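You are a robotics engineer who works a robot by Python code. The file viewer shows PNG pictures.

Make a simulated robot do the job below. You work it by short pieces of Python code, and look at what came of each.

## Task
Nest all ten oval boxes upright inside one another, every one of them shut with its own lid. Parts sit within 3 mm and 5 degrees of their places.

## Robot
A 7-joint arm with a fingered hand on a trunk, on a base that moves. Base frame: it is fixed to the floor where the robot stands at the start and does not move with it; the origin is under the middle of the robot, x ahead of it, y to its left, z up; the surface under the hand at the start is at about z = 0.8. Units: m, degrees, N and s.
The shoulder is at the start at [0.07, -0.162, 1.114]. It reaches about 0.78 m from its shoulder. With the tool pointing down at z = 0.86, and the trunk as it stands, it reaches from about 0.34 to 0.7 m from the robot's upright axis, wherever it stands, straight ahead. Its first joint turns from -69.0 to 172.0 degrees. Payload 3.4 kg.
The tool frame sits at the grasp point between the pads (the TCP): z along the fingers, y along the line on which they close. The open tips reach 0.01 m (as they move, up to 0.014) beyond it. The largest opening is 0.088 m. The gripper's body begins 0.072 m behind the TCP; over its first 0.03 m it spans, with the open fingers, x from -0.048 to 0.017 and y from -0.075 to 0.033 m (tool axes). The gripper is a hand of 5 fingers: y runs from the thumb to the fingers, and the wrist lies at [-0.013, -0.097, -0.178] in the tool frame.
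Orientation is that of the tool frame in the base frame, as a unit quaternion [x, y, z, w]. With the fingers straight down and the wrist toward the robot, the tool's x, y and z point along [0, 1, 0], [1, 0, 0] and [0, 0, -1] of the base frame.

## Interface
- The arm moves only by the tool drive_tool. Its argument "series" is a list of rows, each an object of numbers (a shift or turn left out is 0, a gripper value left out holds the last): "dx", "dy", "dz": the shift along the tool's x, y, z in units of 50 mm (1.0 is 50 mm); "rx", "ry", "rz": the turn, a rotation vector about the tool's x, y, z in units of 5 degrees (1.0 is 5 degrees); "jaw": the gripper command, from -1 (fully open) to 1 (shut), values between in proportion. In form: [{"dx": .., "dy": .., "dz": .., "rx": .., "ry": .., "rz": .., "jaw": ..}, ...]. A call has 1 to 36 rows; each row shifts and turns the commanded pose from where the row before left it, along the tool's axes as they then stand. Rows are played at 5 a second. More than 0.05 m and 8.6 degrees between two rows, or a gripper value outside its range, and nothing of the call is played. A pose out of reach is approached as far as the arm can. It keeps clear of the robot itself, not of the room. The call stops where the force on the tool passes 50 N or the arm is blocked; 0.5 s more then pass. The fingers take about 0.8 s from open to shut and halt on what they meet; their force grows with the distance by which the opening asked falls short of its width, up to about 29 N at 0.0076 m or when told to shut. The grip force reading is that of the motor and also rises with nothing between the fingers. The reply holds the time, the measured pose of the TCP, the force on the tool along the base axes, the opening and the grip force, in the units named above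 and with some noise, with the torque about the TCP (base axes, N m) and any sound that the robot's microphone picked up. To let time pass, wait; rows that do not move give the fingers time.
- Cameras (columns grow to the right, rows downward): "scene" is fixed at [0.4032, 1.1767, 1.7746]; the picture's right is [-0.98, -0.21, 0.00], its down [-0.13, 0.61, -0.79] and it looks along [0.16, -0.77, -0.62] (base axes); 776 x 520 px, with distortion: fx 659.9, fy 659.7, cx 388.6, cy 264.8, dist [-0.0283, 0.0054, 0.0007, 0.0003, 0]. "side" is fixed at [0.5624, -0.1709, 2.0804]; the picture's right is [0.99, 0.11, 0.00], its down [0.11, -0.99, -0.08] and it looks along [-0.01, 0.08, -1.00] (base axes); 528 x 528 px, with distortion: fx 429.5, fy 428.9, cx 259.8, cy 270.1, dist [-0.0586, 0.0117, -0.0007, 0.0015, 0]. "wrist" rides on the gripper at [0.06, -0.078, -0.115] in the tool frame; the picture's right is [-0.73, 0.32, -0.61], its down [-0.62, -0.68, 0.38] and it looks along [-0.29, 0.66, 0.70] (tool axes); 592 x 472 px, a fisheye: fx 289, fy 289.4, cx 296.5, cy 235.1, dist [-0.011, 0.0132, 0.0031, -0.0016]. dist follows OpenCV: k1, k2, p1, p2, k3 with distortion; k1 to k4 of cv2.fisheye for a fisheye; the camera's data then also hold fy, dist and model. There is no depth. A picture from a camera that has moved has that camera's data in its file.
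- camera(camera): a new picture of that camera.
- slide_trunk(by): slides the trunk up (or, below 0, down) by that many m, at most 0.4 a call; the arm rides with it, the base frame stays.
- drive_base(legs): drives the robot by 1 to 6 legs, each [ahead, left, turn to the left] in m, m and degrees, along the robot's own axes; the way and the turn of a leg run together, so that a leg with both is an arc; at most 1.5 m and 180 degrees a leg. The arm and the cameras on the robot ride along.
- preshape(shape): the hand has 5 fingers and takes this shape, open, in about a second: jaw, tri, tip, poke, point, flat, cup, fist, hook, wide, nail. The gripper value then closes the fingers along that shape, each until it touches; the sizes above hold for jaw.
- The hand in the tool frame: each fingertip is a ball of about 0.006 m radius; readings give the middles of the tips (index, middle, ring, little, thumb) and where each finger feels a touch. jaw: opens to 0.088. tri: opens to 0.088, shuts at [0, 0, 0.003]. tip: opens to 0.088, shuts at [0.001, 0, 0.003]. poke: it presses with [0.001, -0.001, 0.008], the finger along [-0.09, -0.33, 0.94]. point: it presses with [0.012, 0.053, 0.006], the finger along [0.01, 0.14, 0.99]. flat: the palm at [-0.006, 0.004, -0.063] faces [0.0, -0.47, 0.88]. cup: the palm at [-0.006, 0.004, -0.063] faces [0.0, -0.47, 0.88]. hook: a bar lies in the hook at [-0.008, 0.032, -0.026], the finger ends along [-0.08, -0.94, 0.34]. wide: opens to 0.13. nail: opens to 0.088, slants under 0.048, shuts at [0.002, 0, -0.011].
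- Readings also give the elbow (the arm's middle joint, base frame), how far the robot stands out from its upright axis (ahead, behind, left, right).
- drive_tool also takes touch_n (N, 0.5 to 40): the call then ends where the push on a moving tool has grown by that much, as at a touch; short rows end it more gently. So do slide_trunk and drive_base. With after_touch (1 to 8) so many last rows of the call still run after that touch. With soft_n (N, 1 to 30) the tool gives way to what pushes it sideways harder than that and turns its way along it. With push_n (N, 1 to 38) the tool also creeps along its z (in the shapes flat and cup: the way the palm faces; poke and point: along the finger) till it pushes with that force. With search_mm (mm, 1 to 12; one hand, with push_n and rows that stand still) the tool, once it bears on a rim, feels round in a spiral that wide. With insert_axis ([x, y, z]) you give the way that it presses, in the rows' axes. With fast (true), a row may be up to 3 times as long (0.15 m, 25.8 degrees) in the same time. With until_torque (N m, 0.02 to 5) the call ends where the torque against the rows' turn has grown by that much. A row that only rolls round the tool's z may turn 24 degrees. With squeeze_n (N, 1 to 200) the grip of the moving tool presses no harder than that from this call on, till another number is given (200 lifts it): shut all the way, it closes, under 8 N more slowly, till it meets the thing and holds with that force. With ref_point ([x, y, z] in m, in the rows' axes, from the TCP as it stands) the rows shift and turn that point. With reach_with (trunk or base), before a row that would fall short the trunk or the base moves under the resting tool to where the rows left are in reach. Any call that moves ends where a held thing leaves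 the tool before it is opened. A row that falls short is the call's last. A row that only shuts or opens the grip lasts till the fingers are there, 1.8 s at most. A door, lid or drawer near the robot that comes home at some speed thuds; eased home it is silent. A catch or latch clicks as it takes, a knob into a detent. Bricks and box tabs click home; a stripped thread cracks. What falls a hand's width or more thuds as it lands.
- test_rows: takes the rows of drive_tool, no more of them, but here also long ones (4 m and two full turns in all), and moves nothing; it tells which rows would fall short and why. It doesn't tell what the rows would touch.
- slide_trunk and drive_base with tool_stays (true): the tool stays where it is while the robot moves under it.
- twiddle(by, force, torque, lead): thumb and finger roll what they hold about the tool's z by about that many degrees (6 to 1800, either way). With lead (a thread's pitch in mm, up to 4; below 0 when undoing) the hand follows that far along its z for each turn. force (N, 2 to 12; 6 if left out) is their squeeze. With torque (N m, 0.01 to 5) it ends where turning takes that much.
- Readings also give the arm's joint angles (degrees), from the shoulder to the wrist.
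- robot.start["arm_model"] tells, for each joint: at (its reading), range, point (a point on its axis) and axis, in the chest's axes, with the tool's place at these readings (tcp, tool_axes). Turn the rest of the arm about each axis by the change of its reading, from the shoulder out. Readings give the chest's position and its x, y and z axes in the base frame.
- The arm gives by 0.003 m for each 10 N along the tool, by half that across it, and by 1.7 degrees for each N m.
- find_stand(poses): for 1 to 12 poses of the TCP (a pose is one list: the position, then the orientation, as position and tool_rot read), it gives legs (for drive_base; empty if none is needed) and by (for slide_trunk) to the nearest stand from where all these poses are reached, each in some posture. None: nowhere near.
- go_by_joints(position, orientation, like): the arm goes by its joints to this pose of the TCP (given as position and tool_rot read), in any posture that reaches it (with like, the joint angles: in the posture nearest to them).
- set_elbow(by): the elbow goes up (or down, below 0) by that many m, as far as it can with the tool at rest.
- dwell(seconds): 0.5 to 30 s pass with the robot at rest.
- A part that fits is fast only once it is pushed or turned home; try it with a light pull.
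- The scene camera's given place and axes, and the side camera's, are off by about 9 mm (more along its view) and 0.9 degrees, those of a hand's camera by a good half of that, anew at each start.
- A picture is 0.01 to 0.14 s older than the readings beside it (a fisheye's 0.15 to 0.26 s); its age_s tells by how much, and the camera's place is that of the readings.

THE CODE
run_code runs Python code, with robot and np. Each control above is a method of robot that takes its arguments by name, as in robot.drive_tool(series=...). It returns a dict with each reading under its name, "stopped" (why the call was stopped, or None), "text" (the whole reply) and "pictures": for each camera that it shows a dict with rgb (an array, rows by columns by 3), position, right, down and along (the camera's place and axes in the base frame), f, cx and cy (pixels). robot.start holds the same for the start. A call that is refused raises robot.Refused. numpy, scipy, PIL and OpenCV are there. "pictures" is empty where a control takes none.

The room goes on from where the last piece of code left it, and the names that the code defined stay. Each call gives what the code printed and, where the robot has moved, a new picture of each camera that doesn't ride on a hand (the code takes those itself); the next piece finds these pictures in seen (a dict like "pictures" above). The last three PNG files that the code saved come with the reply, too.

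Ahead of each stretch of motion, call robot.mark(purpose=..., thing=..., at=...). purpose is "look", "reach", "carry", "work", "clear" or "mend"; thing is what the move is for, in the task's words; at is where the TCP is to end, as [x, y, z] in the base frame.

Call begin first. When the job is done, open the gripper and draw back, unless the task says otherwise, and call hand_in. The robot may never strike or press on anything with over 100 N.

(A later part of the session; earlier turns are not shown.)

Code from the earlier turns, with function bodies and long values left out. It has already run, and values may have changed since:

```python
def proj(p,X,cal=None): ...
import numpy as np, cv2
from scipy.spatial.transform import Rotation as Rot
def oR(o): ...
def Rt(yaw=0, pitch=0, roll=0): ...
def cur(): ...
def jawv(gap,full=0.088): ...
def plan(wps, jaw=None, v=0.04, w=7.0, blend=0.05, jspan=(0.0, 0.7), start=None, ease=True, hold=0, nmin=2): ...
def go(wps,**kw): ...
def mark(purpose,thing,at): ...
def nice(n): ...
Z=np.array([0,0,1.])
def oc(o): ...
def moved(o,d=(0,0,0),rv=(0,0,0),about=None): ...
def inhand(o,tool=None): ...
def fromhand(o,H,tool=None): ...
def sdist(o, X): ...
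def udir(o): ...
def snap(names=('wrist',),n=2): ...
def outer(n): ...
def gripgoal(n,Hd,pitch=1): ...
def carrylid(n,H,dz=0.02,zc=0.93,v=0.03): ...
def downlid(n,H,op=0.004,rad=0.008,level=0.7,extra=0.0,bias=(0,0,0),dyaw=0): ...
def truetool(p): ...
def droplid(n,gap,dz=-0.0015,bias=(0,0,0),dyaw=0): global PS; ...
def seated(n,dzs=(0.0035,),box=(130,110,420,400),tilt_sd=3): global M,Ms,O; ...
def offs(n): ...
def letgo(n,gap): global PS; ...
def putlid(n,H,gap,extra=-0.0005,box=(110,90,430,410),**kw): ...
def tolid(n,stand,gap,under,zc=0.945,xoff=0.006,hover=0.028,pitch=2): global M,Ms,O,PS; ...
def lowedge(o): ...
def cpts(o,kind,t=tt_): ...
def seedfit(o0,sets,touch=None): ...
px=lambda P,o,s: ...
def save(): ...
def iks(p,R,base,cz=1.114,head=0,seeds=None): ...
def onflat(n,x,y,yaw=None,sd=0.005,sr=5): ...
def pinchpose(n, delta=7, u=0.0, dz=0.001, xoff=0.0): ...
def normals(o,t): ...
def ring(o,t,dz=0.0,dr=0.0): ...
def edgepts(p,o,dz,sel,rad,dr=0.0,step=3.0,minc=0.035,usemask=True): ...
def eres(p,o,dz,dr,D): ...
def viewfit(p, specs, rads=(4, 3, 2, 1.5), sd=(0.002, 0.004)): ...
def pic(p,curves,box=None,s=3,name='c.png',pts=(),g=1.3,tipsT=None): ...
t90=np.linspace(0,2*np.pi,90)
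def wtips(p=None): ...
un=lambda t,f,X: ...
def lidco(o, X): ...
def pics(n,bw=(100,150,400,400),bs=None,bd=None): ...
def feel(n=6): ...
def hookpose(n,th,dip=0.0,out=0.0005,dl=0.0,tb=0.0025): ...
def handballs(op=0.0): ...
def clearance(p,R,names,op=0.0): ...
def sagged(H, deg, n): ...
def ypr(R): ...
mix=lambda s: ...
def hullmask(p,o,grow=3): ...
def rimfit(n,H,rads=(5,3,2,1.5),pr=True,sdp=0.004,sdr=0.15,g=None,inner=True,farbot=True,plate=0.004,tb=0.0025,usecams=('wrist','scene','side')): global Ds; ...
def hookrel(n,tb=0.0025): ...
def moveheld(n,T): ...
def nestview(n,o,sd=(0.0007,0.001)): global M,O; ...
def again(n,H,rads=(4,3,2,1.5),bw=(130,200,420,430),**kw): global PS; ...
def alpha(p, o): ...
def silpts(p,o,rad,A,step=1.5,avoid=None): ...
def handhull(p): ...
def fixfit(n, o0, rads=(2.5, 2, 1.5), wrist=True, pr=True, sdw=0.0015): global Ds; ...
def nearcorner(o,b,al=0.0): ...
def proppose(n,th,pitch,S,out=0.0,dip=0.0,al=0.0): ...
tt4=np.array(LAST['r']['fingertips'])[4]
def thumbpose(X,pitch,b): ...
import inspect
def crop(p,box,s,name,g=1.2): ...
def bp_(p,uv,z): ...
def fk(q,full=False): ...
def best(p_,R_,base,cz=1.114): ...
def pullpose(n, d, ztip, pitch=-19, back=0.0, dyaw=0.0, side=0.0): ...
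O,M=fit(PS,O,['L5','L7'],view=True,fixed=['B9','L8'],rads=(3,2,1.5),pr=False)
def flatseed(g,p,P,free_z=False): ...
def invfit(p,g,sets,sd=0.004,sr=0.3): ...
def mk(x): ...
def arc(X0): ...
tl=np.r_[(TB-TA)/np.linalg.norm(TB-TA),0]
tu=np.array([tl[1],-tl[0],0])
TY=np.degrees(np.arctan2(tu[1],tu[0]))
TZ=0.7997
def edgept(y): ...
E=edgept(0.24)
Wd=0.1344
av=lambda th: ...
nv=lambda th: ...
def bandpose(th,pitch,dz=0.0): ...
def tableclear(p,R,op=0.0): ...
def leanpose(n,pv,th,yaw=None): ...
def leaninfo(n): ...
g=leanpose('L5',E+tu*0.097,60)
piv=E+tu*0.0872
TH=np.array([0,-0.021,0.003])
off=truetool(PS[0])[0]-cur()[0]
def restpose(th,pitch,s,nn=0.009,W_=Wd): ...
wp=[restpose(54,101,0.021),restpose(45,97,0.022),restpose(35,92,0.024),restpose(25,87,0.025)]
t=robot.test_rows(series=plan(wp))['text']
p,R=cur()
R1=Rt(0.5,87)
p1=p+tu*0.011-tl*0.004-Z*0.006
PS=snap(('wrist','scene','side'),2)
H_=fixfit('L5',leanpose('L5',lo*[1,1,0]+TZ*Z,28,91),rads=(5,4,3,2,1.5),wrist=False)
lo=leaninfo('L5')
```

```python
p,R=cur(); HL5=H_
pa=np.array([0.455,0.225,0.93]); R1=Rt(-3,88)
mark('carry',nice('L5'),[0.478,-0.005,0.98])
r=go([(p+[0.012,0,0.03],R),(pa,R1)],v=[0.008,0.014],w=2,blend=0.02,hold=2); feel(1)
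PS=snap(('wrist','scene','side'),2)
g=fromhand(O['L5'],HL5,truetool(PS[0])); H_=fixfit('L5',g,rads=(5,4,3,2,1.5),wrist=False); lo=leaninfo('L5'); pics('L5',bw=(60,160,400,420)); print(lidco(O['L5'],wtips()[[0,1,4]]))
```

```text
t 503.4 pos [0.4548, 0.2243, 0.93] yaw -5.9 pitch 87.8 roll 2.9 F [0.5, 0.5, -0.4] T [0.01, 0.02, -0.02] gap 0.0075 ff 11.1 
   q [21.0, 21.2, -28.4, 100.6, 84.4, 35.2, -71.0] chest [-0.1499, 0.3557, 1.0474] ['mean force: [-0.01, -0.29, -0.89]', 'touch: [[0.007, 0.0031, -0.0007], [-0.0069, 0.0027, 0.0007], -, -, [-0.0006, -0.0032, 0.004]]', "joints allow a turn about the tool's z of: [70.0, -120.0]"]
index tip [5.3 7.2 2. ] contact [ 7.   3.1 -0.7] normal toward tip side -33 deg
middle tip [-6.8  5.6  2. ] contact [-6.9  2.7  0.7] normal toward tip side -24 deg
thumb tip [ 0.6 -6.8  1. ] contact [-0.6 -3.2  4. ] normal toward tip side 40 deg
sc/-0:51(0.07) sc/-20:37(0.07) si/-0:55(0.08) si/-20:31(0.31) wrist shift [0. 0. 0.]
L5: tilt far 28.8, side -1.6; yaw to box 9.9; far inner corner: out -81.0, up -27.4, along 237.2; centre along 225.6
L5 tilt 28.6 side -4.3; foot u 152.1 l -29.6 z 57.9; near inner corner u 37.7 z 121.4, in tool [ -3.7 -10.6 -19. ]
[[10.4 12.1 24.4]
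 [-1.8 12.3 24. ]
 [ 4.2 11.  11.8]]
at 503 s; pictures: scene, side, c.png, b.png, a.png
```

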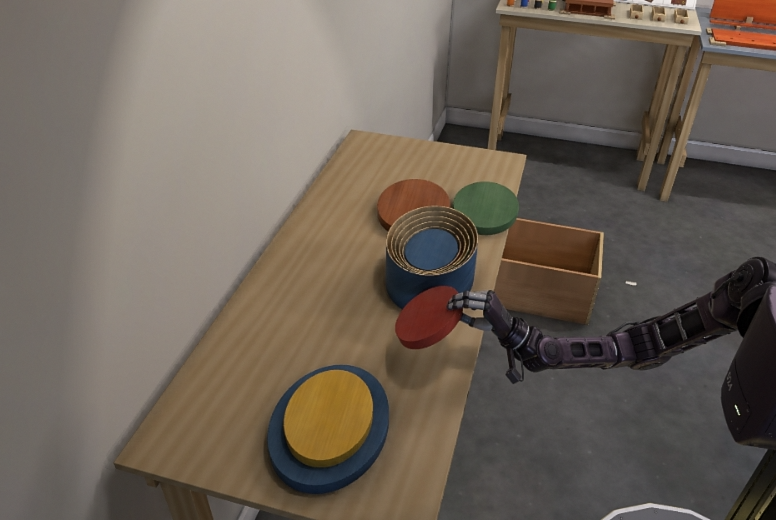

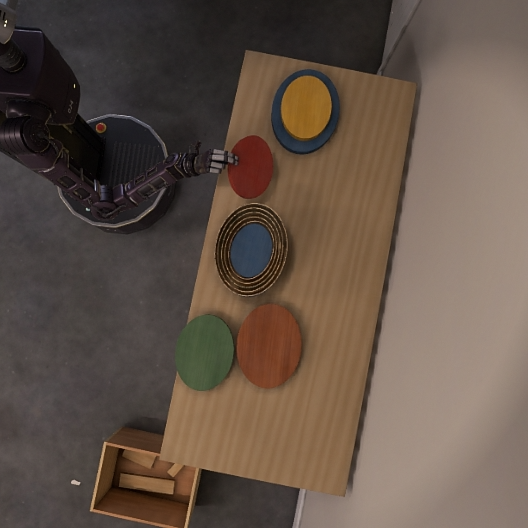

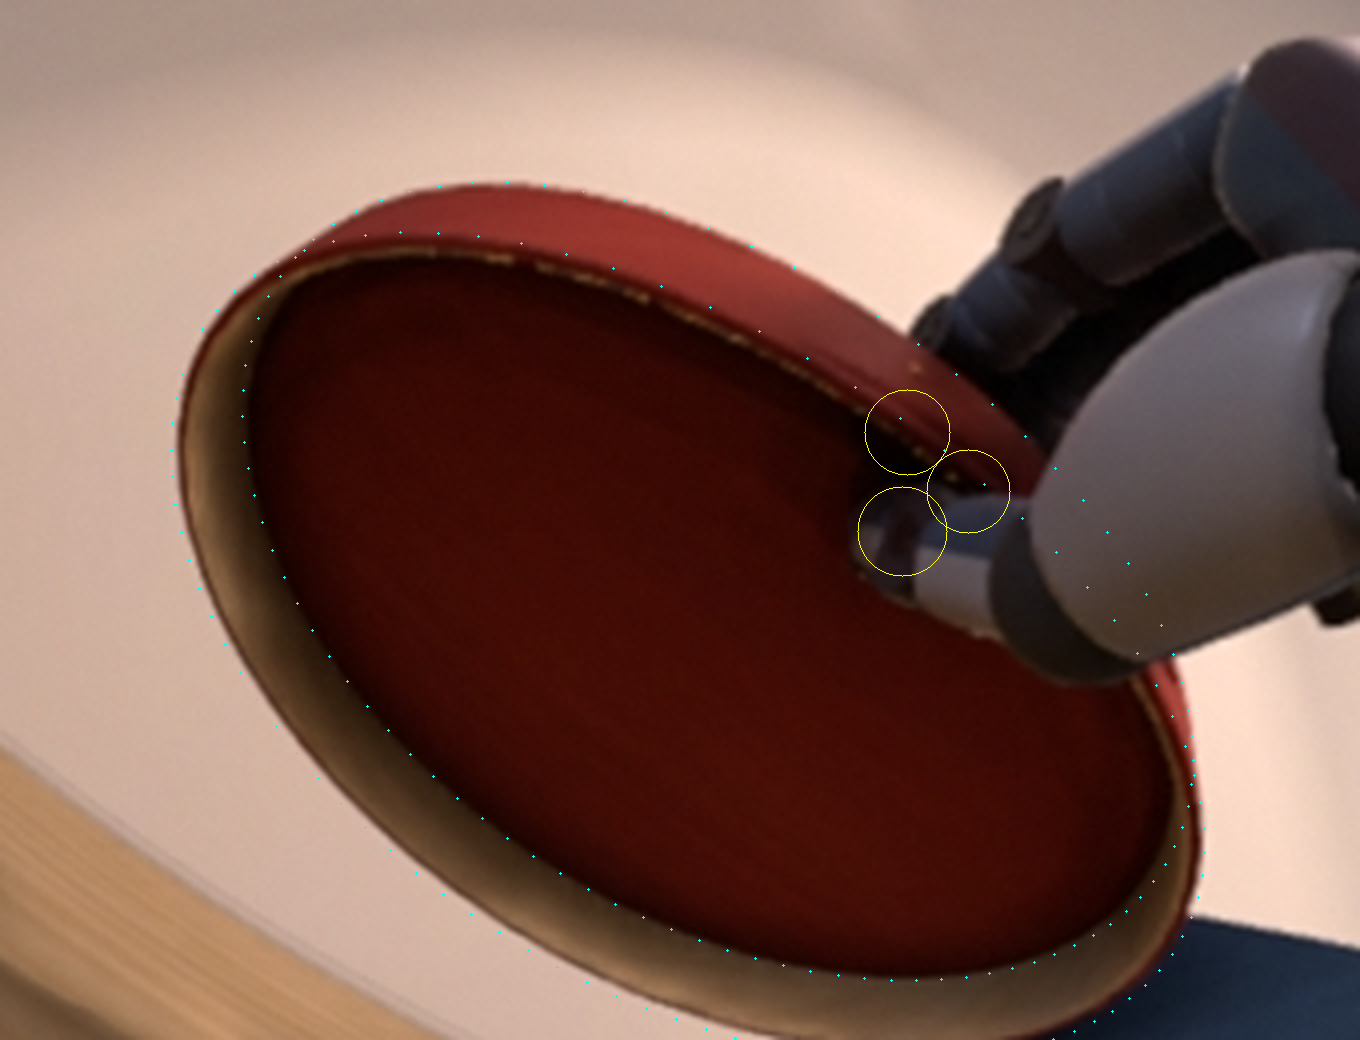

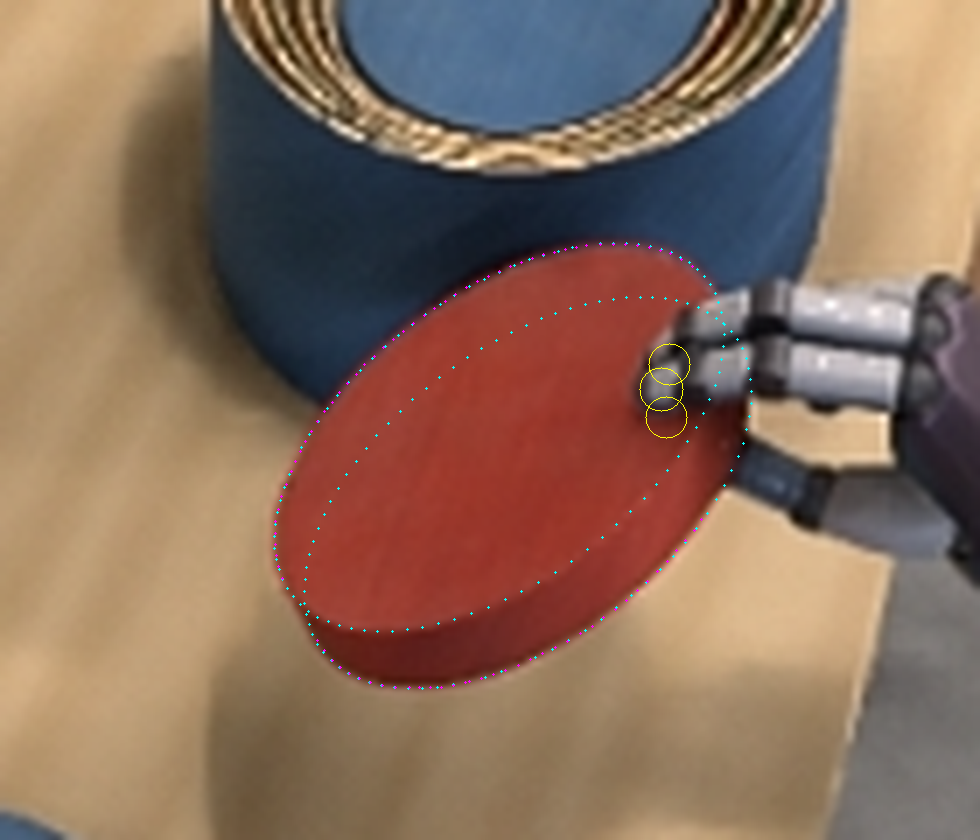

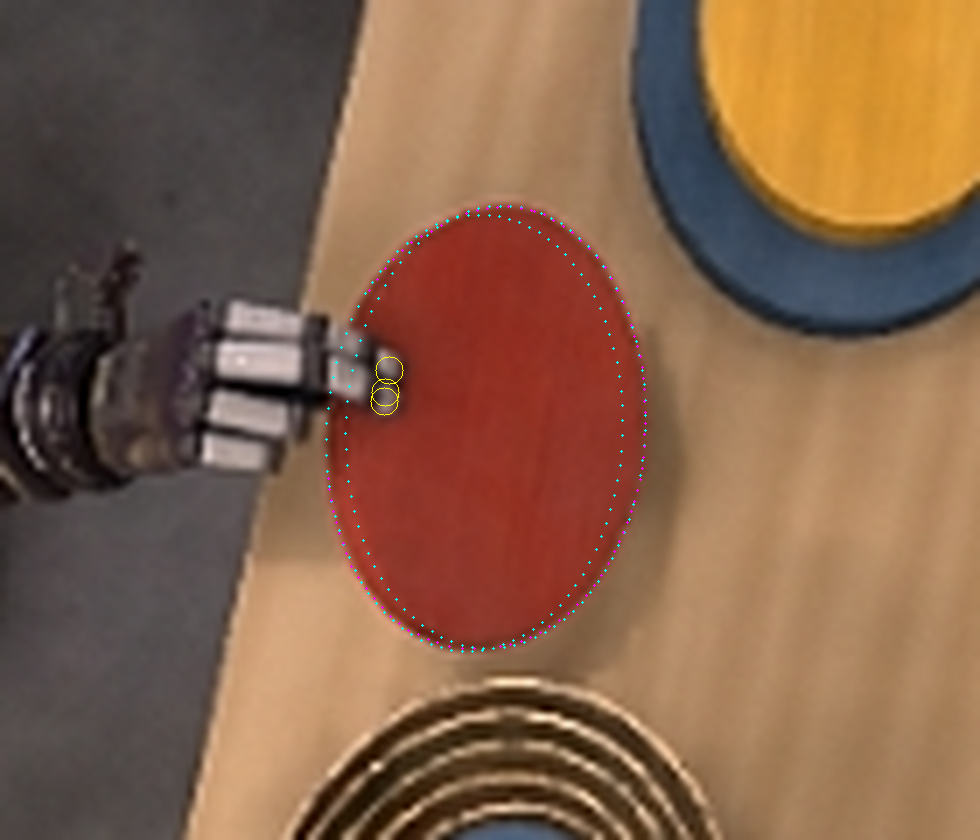

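```python
def lidclear(o,names):
    # least distance of the lid's band (bottom ring, outer and inner, and top ring) to each rim or wall
    t=np.linspace(0,2*np.pi,241); out={}
    P=np.concatenate([ring(o,t,-o['h']*k) for k in np.linspace(0,1,8)]+[ring(o,t,-o['h'],-0.002)])
    for m in names:
        b=O[m]; d=sdist(b,P)[0]+0.00125; dz=P[:,2]-b['z']; e=np.abs(d)-0.00125
        c=np.where((e<0)&(dz<0),np.maximum(e,dz),np.hypot(np.maximum(e,0),np.maximum(dz,0))); out[m]=round(c.min()*1000,1)
    return out
n='L5'; nest=['B5']+outer(n); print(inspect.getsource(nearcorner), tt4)
for th in (28,32,35,38):
    T_=hookpose(n,th,dip=-0.0018,out=-0.0008); p_,R_=moveheld(n,T_); print(th,np.round(p_,4),ypr(R_),clearance(p_,R_,nest),lidclear(T_,nest[:3]))
for th,pitch,S in [(30,70,(0,-0.0225,-0.019)),(22,57,(0,-0.0255,-0.020)),(14,45,(0,-0.0245,-0.014)),(12,42,(0,-0.0245,-0.012))]:
    p_,R_=proppose(n,th,pitch,S); print(th,pitch,np.round(p_,4),clearance(p_,R_,nest,0.019),lidclear(hookpose(n,th,out=0.0),nest[:3]))
```

```text
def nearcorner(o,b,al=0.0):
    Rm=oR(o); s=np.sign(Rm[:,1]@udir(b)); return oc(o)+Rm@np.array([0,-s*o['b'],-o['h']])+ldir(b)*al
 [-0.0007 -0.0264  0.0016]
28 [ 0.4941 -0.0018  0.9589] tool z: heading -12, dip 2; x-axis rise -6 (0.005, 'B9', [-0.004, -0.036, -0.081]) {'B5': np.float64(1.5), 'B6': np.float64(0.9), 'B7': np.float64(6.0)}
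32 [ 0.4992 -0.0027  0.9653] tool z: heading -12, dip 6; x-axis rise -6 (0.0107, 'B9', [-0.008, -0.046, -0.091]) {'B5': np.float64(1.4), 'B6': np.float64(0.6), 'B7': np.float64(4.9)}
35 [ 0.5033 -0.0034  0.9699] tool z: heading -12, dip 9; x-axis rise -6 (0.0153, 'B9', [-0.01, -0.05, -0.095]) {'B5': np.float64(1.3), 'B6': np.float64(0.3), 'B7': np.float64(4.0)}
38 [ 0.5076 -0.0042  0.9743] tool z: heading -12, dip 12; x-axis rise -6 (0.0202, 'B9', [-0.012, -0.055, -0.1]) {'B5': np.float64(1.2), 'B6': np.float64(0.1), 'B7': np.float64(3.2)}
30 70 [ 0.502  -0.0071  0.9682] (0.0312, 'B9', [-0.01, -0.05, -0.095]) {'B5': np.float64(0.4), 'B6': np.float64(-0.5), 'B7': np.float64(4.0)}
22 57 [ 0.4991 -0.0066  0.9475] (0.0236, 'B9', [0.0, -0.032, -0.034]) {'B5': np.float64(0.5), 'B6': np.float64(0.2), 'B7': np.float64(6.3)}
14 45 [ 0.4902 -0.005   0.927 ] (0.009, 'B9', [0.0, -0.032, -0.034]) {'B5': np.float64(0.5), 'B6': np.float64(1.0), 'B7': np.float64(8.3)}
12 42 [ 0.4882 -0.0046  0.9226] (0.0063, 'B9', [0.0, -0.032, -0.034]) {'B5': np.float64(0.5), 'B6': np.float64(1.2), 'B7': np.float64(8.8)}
at 503 s; pictures: none, as the robot has not moved
```

```python
HL5=H_; T_=hookpose(n,31,dip=-0.0018,out=-0.0005); pT,RT=moveheld(n,T_); p,R=cur(); b=O['B5']; ud=udir(b)
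wp=[(np.array([0.47,0.20,1.012]),Rt(-6,87)),(pT+[-0.004,0.03,0.048],RT),(pT-ud*0.004+[0,0,0.016],RT)]
t=robot.test_rows(series=plan(wp))['text']; print(t)
if t.startswith('every row is in reach'):
    mark('carry',nice(n),pT)
    r=go(wp,v=[0.02,0.022,0.01],w=2.5,blend=0.03,hold=2); feel(1)
    PS=snap(('wrist','scene','side'),2)
    g=fromhand(O[n],HL5,truetool(PS[0])); H_=fixfit(n,g,rads=(4,3,2,1.5),wrist=False); pics(n,bw=(60,160,440,460)); print(lidco(O[n],wtips()[[0,1,4]]),lidclear(O[n],nest))
```

```text
every row is in reach
fingertips at the last pose, as now bent (base frame): [[0.498, 0.005, 0.987], [0.495, -0.008, 0.988], [0.436, -0.011, 0.984], [0.43, -0.02, 0.984], [0.495, -0.001, 0.974]]
t 507.6 pos [0.4946, -0.0014, 0.9811] yaw 43.7 pitch 82.3 roll -54.7 F [0.2, -1.0, -0.8] T [-0.01, 0.03, -0.05] gap 0.0068 ff 10.3 
   q [26.2, 40.2, -11.0, 87.3, 79.7, 20.1, -50.2] chest [-0.1501, 0.3549, 1.0479] ['mean force: [0.1, -0.19, -0.25]', 'touch: [[0.0078, 0.0046, 0.0013], [-0.0078, 0.0018, 0.0009], -, -, [0.001, -0.0014, 0.0024]]', "joints allow a turn about the tool's z of: [270.0, -120.0]"]
index tip [6.5 6.8 3.3] contact [7.8 4.6 1.3] normal toward tip side -42 deg
middle tip [-6.8  5.6  2. ] contact [-7.8  1.8  0.9] normal toward tip side -16 deg
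thumb tip [ 1.  -6.6  0.7] contact [ 1.  -1.4  2.4] normal toward tip side 18 deg
sc/-0:28(0.13) sc/-20:31(0.09) si/-0:56(0.30) si/-20:32(0.19) wrist shift [0. 0. 0.]
L5: tilt far 29.6, side -0.7; yaw to box -5.1; far inner corner: out -4.4, up 19.9, along -7.8; centre along -2.3
[[10.4 15.2 26.3]
 [-3.  15.1 26. ]
 [ 3.7 12.8 13.7]] {'B5': np.float64(18.6), 'B6': np.float64(14.3), 'B7': np.float64(16.5), 'B8': np.float64(21.0), 'B9': np.float64(27.5)}
at 508 s; pictures: scene, side, c.png, b.png, a.png
```

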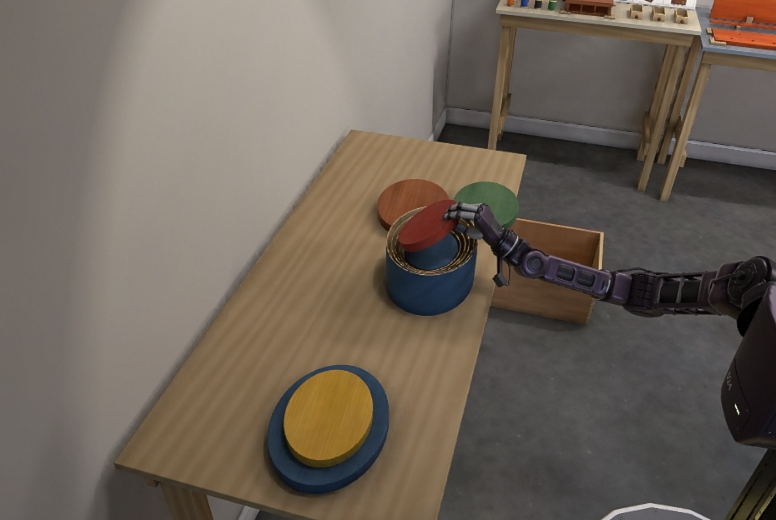

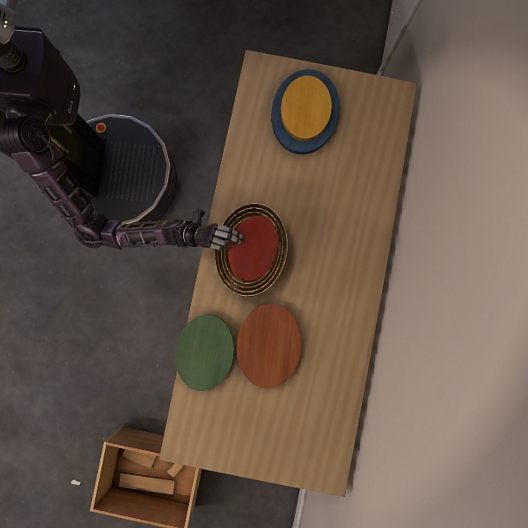

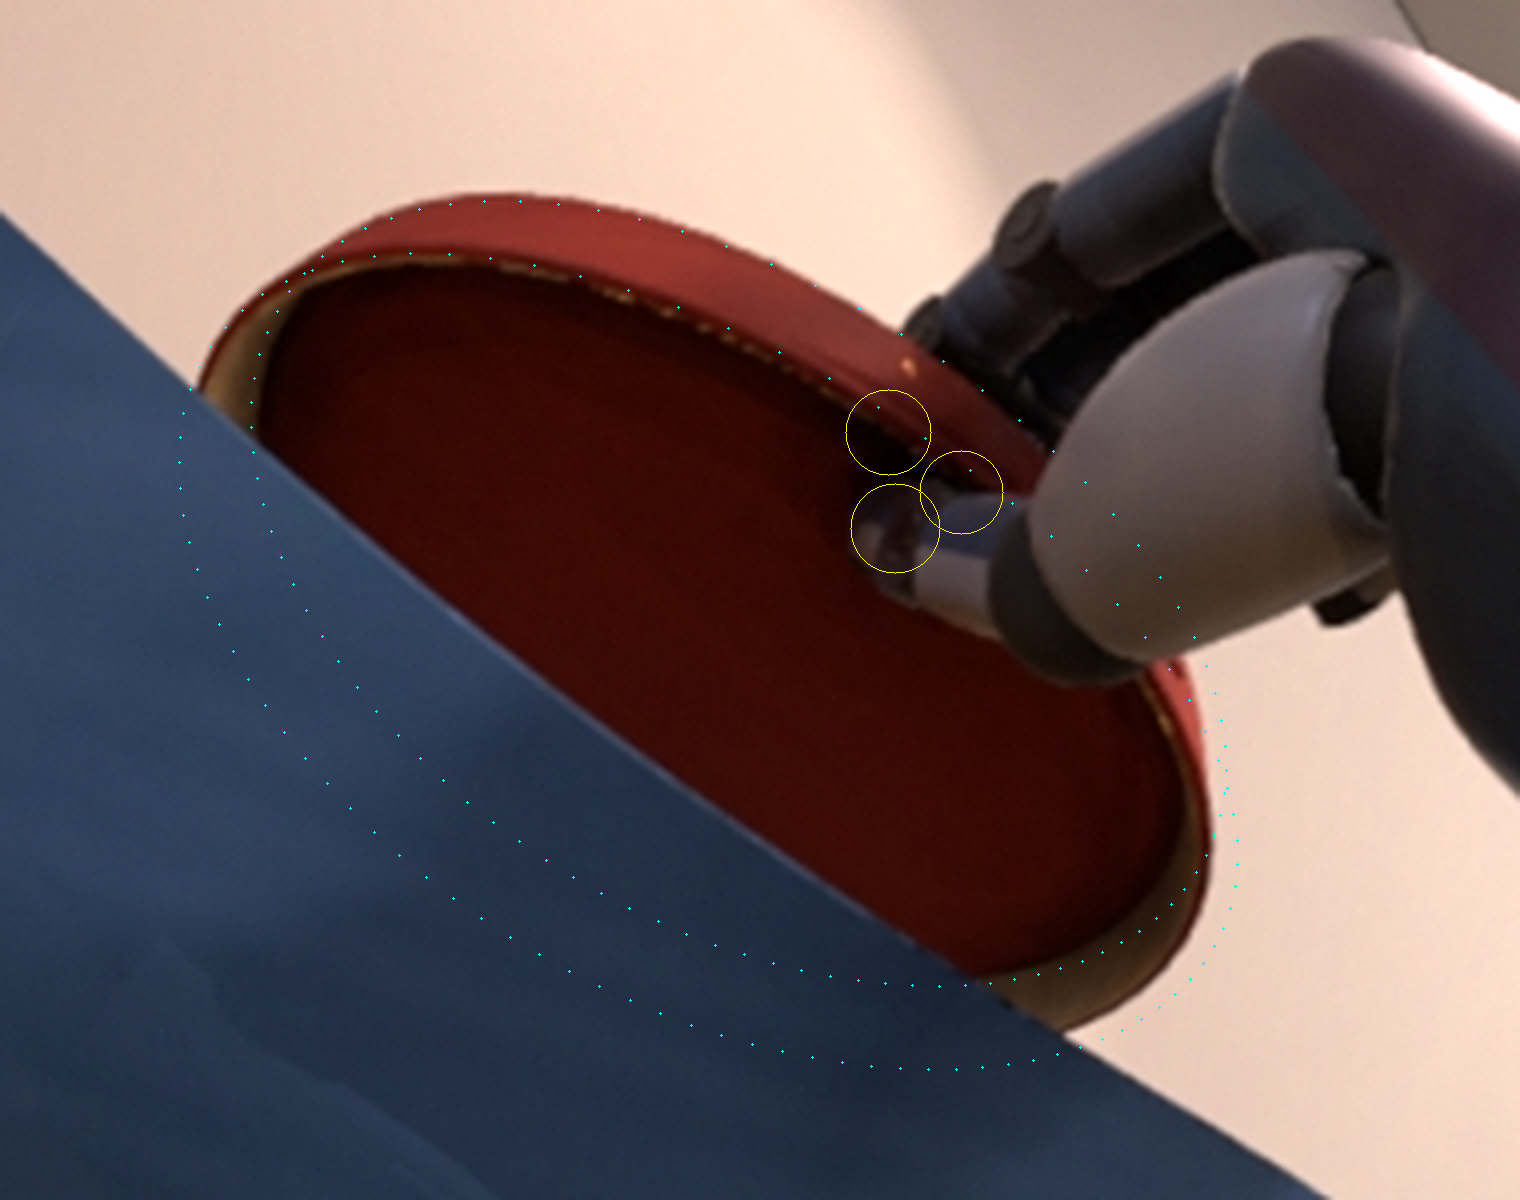

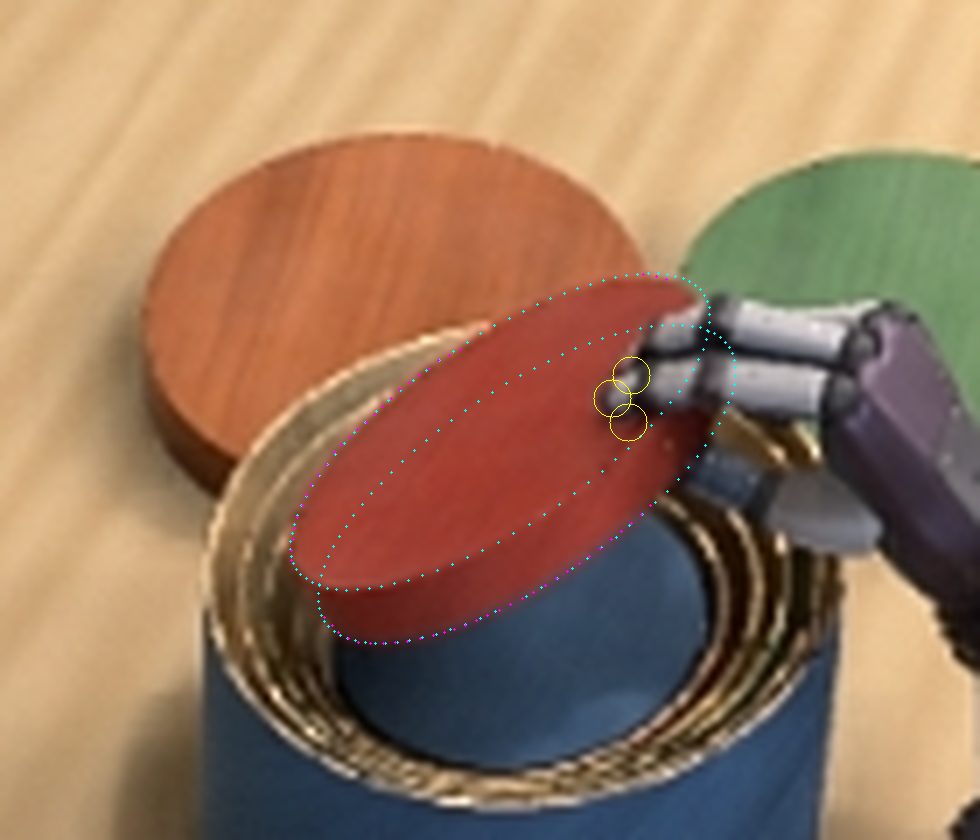

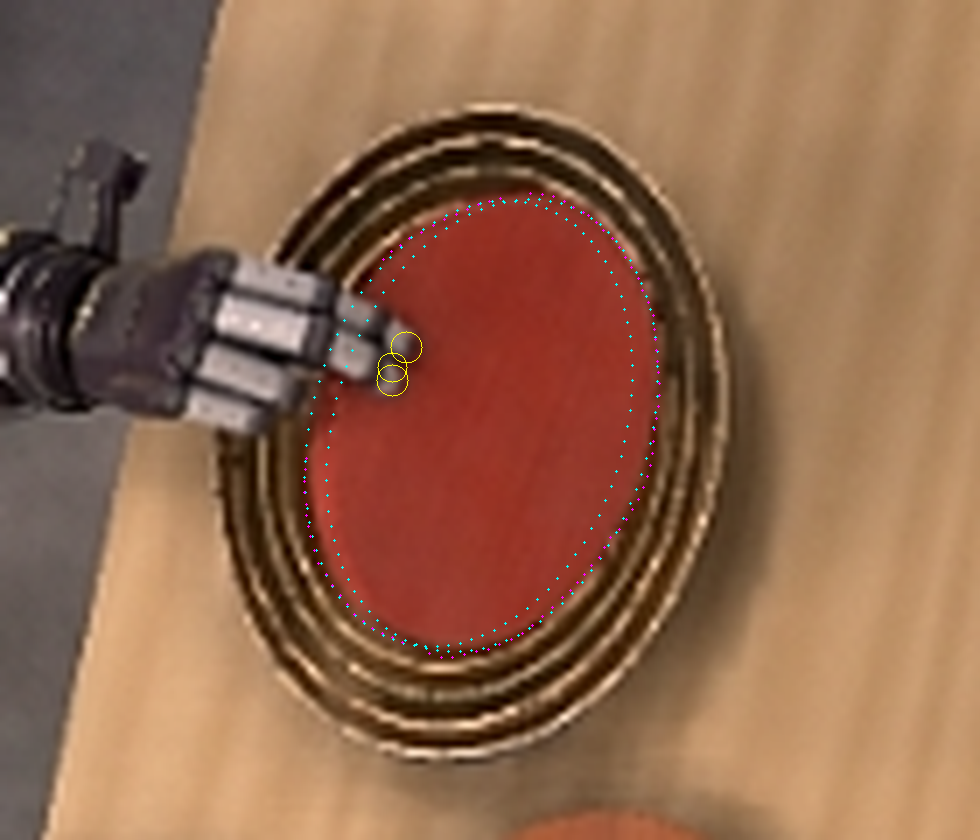

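```python
o1=dict(O[n]); O[n]=g; print('predicted'); hookrel(n)
cv=[ring(g,t90),ring(g,t90,-g['h'])]
c=proj(PS[1],oc(g)[None])[0].astype(int); pic(PS[1],cv,(c[0]-45,c[1]-40,c[0]+45,c[1]+40),11,'b.png',g=1.4)
c=proj(PS[2],oc(g)[None])[0].astype(int); pic(PS[2],cv,(c[0]-45,c[1]-45,c[0]+45,c[1]+45),11,'a.png',g=1.6)
print('with wrist'); H2=fixfit(n,g,rads=(2,1.5,1.2),wrist=True); o2=dict(O[n])
print('fixed only, tight'); H3=fixfit(n,g,rads=(1.5,1.2),wrist=False); o3=dict(O[n])
pic(PS[0],cv,(60,160,440,460),3,'c.png',g=1.5)
```

```text
predicted
L5: tilt far 30.5, side 0.1; yaw to box 0.2; far inner corner: out -2.0, up 18.7, along 0.9; centre along 0.7
with wrist
sc/-0:30(0.10) sc/-20:31(0.09) si/-0:57(0.31) si/-20:32(0.15) wr/0:37(0.09) wr/-20:51(0.13) wr/-4:13(0.19) wrist shift [4.3 0.4 2.9]
L5: tilt far 29.4, side -0.8; yaw to box -4.1; far inner corner: out -4.0, up 19.7, along -6.6; centre along -2.3
fixed only, tight
sc/-0:28(0.10) sc/-20:31(0.04) si/-0:56(0.37) si/-20:33(0.15) wrist shift [0. 0. 0.]
L5: tilt far 30.1, side -0.8; yaw to box -2.4; far inner corner: out -3.7, up 19.0, along -4.0; centre along -1.6
at 508 s; pictures: b.png, a.png, c.png
```

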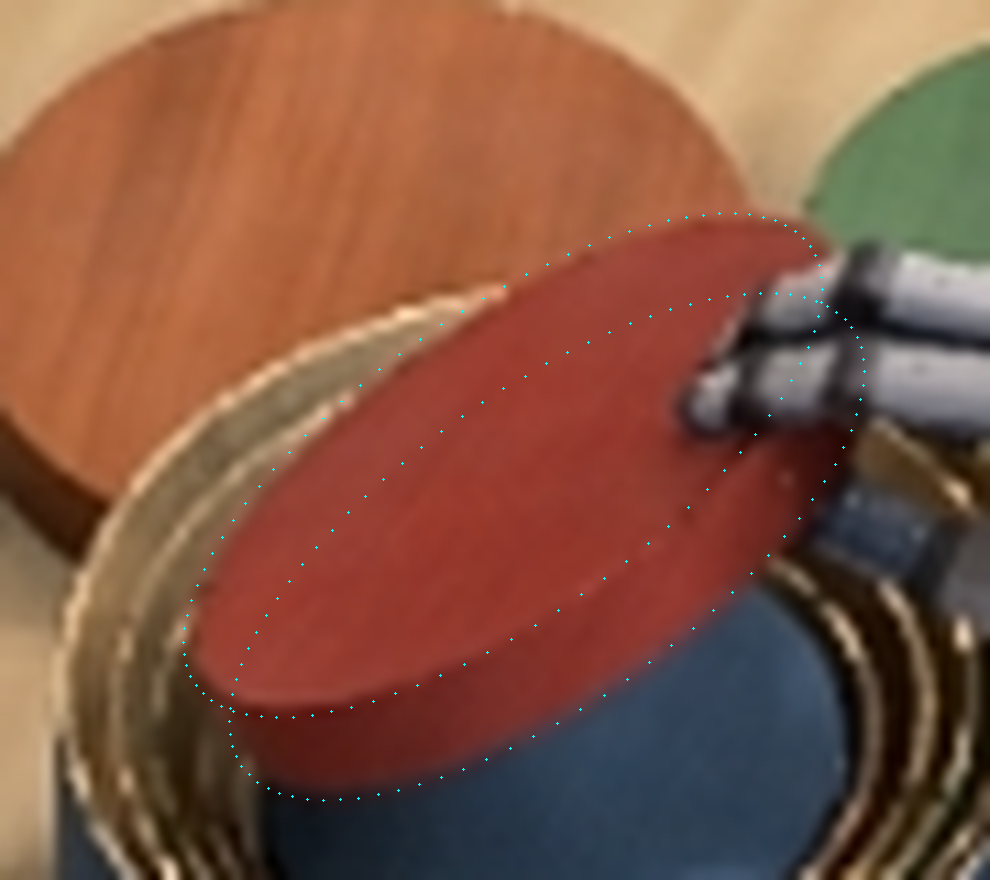

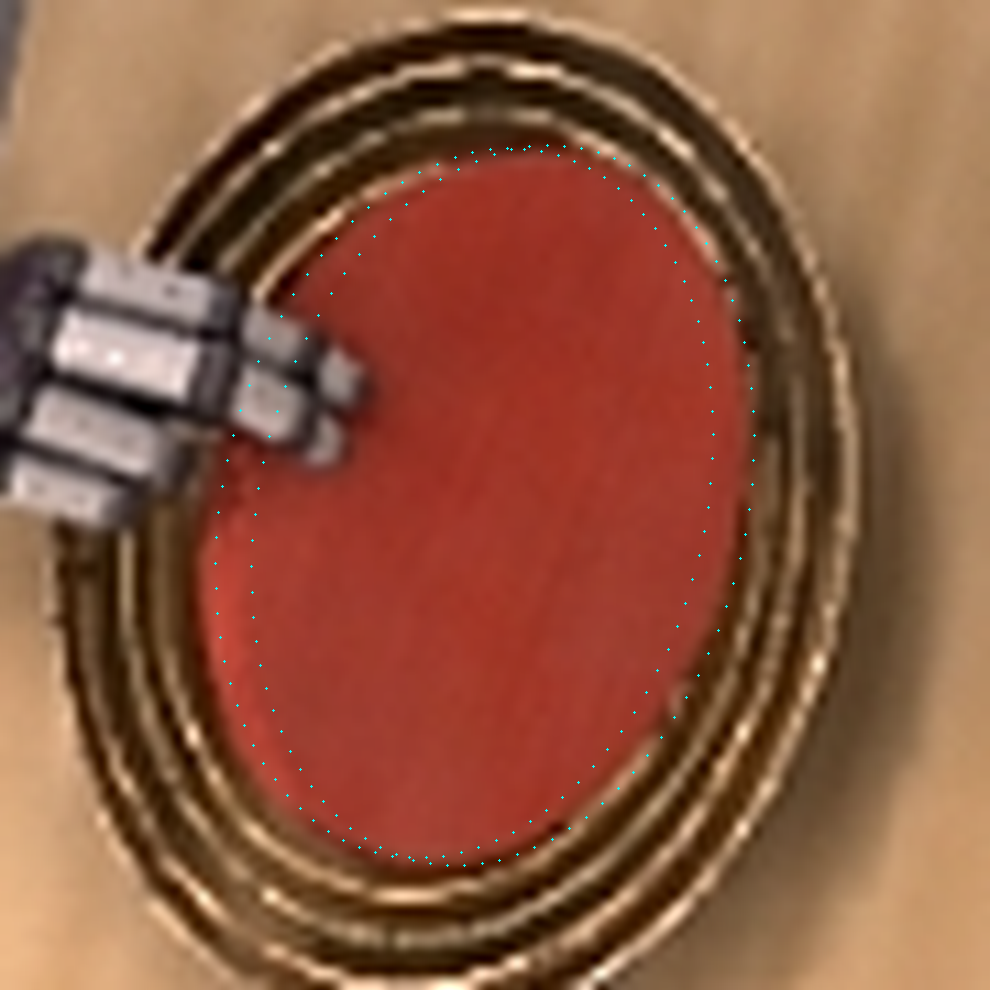

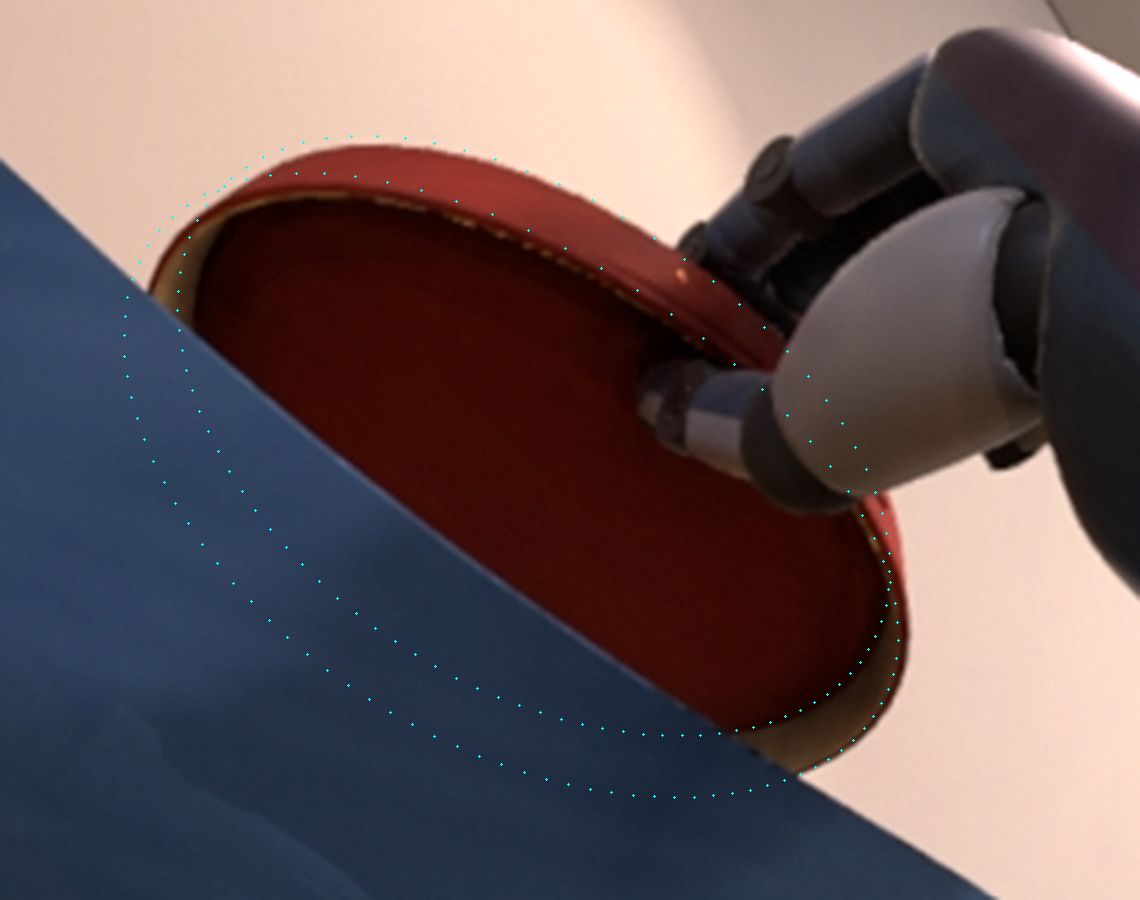

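```python
def blend(a,b_,w=0.5):
    Ra,Rb=oR(a),oR(b_)
    if Ra[:,0]@Rb[:,0]<0: Rb=Rb@np.diag([-1,-1,1])
    return moved(a,d=(oc(b_)-oc(a))*w,rv=Rot.from_matrix(Rb@Ra.T).as_rotvec()*w,about=oc(a))
O[n]=blend(o2,o3,0.35); hookrel(n); HL5=inhand(O[n],truetool(PS[0]))
T_=hookpose(n,30,dip=-0.002,out=-0.0006); pT,RT=moveheld(n,T_); print(ypr(RT),clearance(pT,RT,nest),lidclear(T_,nest[:3]))
mark('carry',nice(n),pT)
r=go([(pT+[0,0,0.007]-ud*0.0005,RT),(pT,RT)],v=[0.004,0.003],w=1.5,blend=0.003,hold=3,touch_n=3); feel(1)
PS=snap(('wrist','scene','side'),3)
g=fromhand(O[n],HL5,truetool(PS[0])); O[n]=g; hookrel(n); H_=fixfit(n,g,rads=(2,1.5,1.2),wrist=True); pics(n,bw=(60,160,440,460)); print(lidclear(O[n],nest))
```

```text
L5: tilt far 29.6, side -0.8; yaw to box -3.5; far inner corner: out -3.9, up 19.5, along -5.7; centre along -2.0
tool z: heading -8, dip 5; x-axis rise -5 (0.009, 'B9', [-0.006, -0.041, -0.086]) {'B5': np.float64(1.7), 'B6': np.float64(0.7), 'B7': np.float64(5.4)}
t 510.0 pos [0.4978, -0.0025, 0.9631] yaw 39.3 pitch 82.6 roll -47.0 F [-0.4, -0.3, 0.5] T [-0.04, 0.04, 0.02] gap 0.0057 ff 10.8 
   q [27.3, 44.1, -17.5, 83.5, 73.7, 24.5, -37.1] chest [-0.1502, 0.3549, 1.0479] ['mean force: [-0.61, -0.25, -0.14]', 'touch: [[0.0087, 0.0032, 0.0009], [-0.0083, 0.002, 0.0004], -, -, [-0.0001, -0.0028, 0.0032]]', "joints allow a turn about the tool's z of: [270.0, -260.0]"]
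index tip [7.2 6.4 2.6] contact [8.7 3.2 0.9] normal toward tip side -28 deg
middle tip [-7.9  4.9  2.9] contact [-8.3  2.   0.4] normal toward tip side -41 deg
thumb tip [ 0.3 -6.6  1.2] contact [-0.1 -2.8  3.2] normal toward tip side 28 deg
L5: tilt far 30.3, side 0.0; yaw to box 0.0; far inner corner: out -3.2, up 0.9, along 0.1; centre along 0.1
sc/-0:37(0.09) sc/-20:29(0.03) si/-0:56(0.29) si/-20:32(0.30) wr/0:37(0.07) wr/-20:35(0.10) wrist shift [-0.2 -0.5  0.9]
L5: tilt far 31.0, side 1.2; yaw to box 1.8; far inner corner: out -1.2, up -0.3, along 2.2; centre along 0.5
{'B5': np.float64(-0.6), 'B6': np.float64(-0.0), 'B7': np.float64(4.5), 'B8': np.float64(11.2), 'B9': np.float64(22.0)}
at 510 s; pictures: scene, side, c.png, b.png, a.png
```

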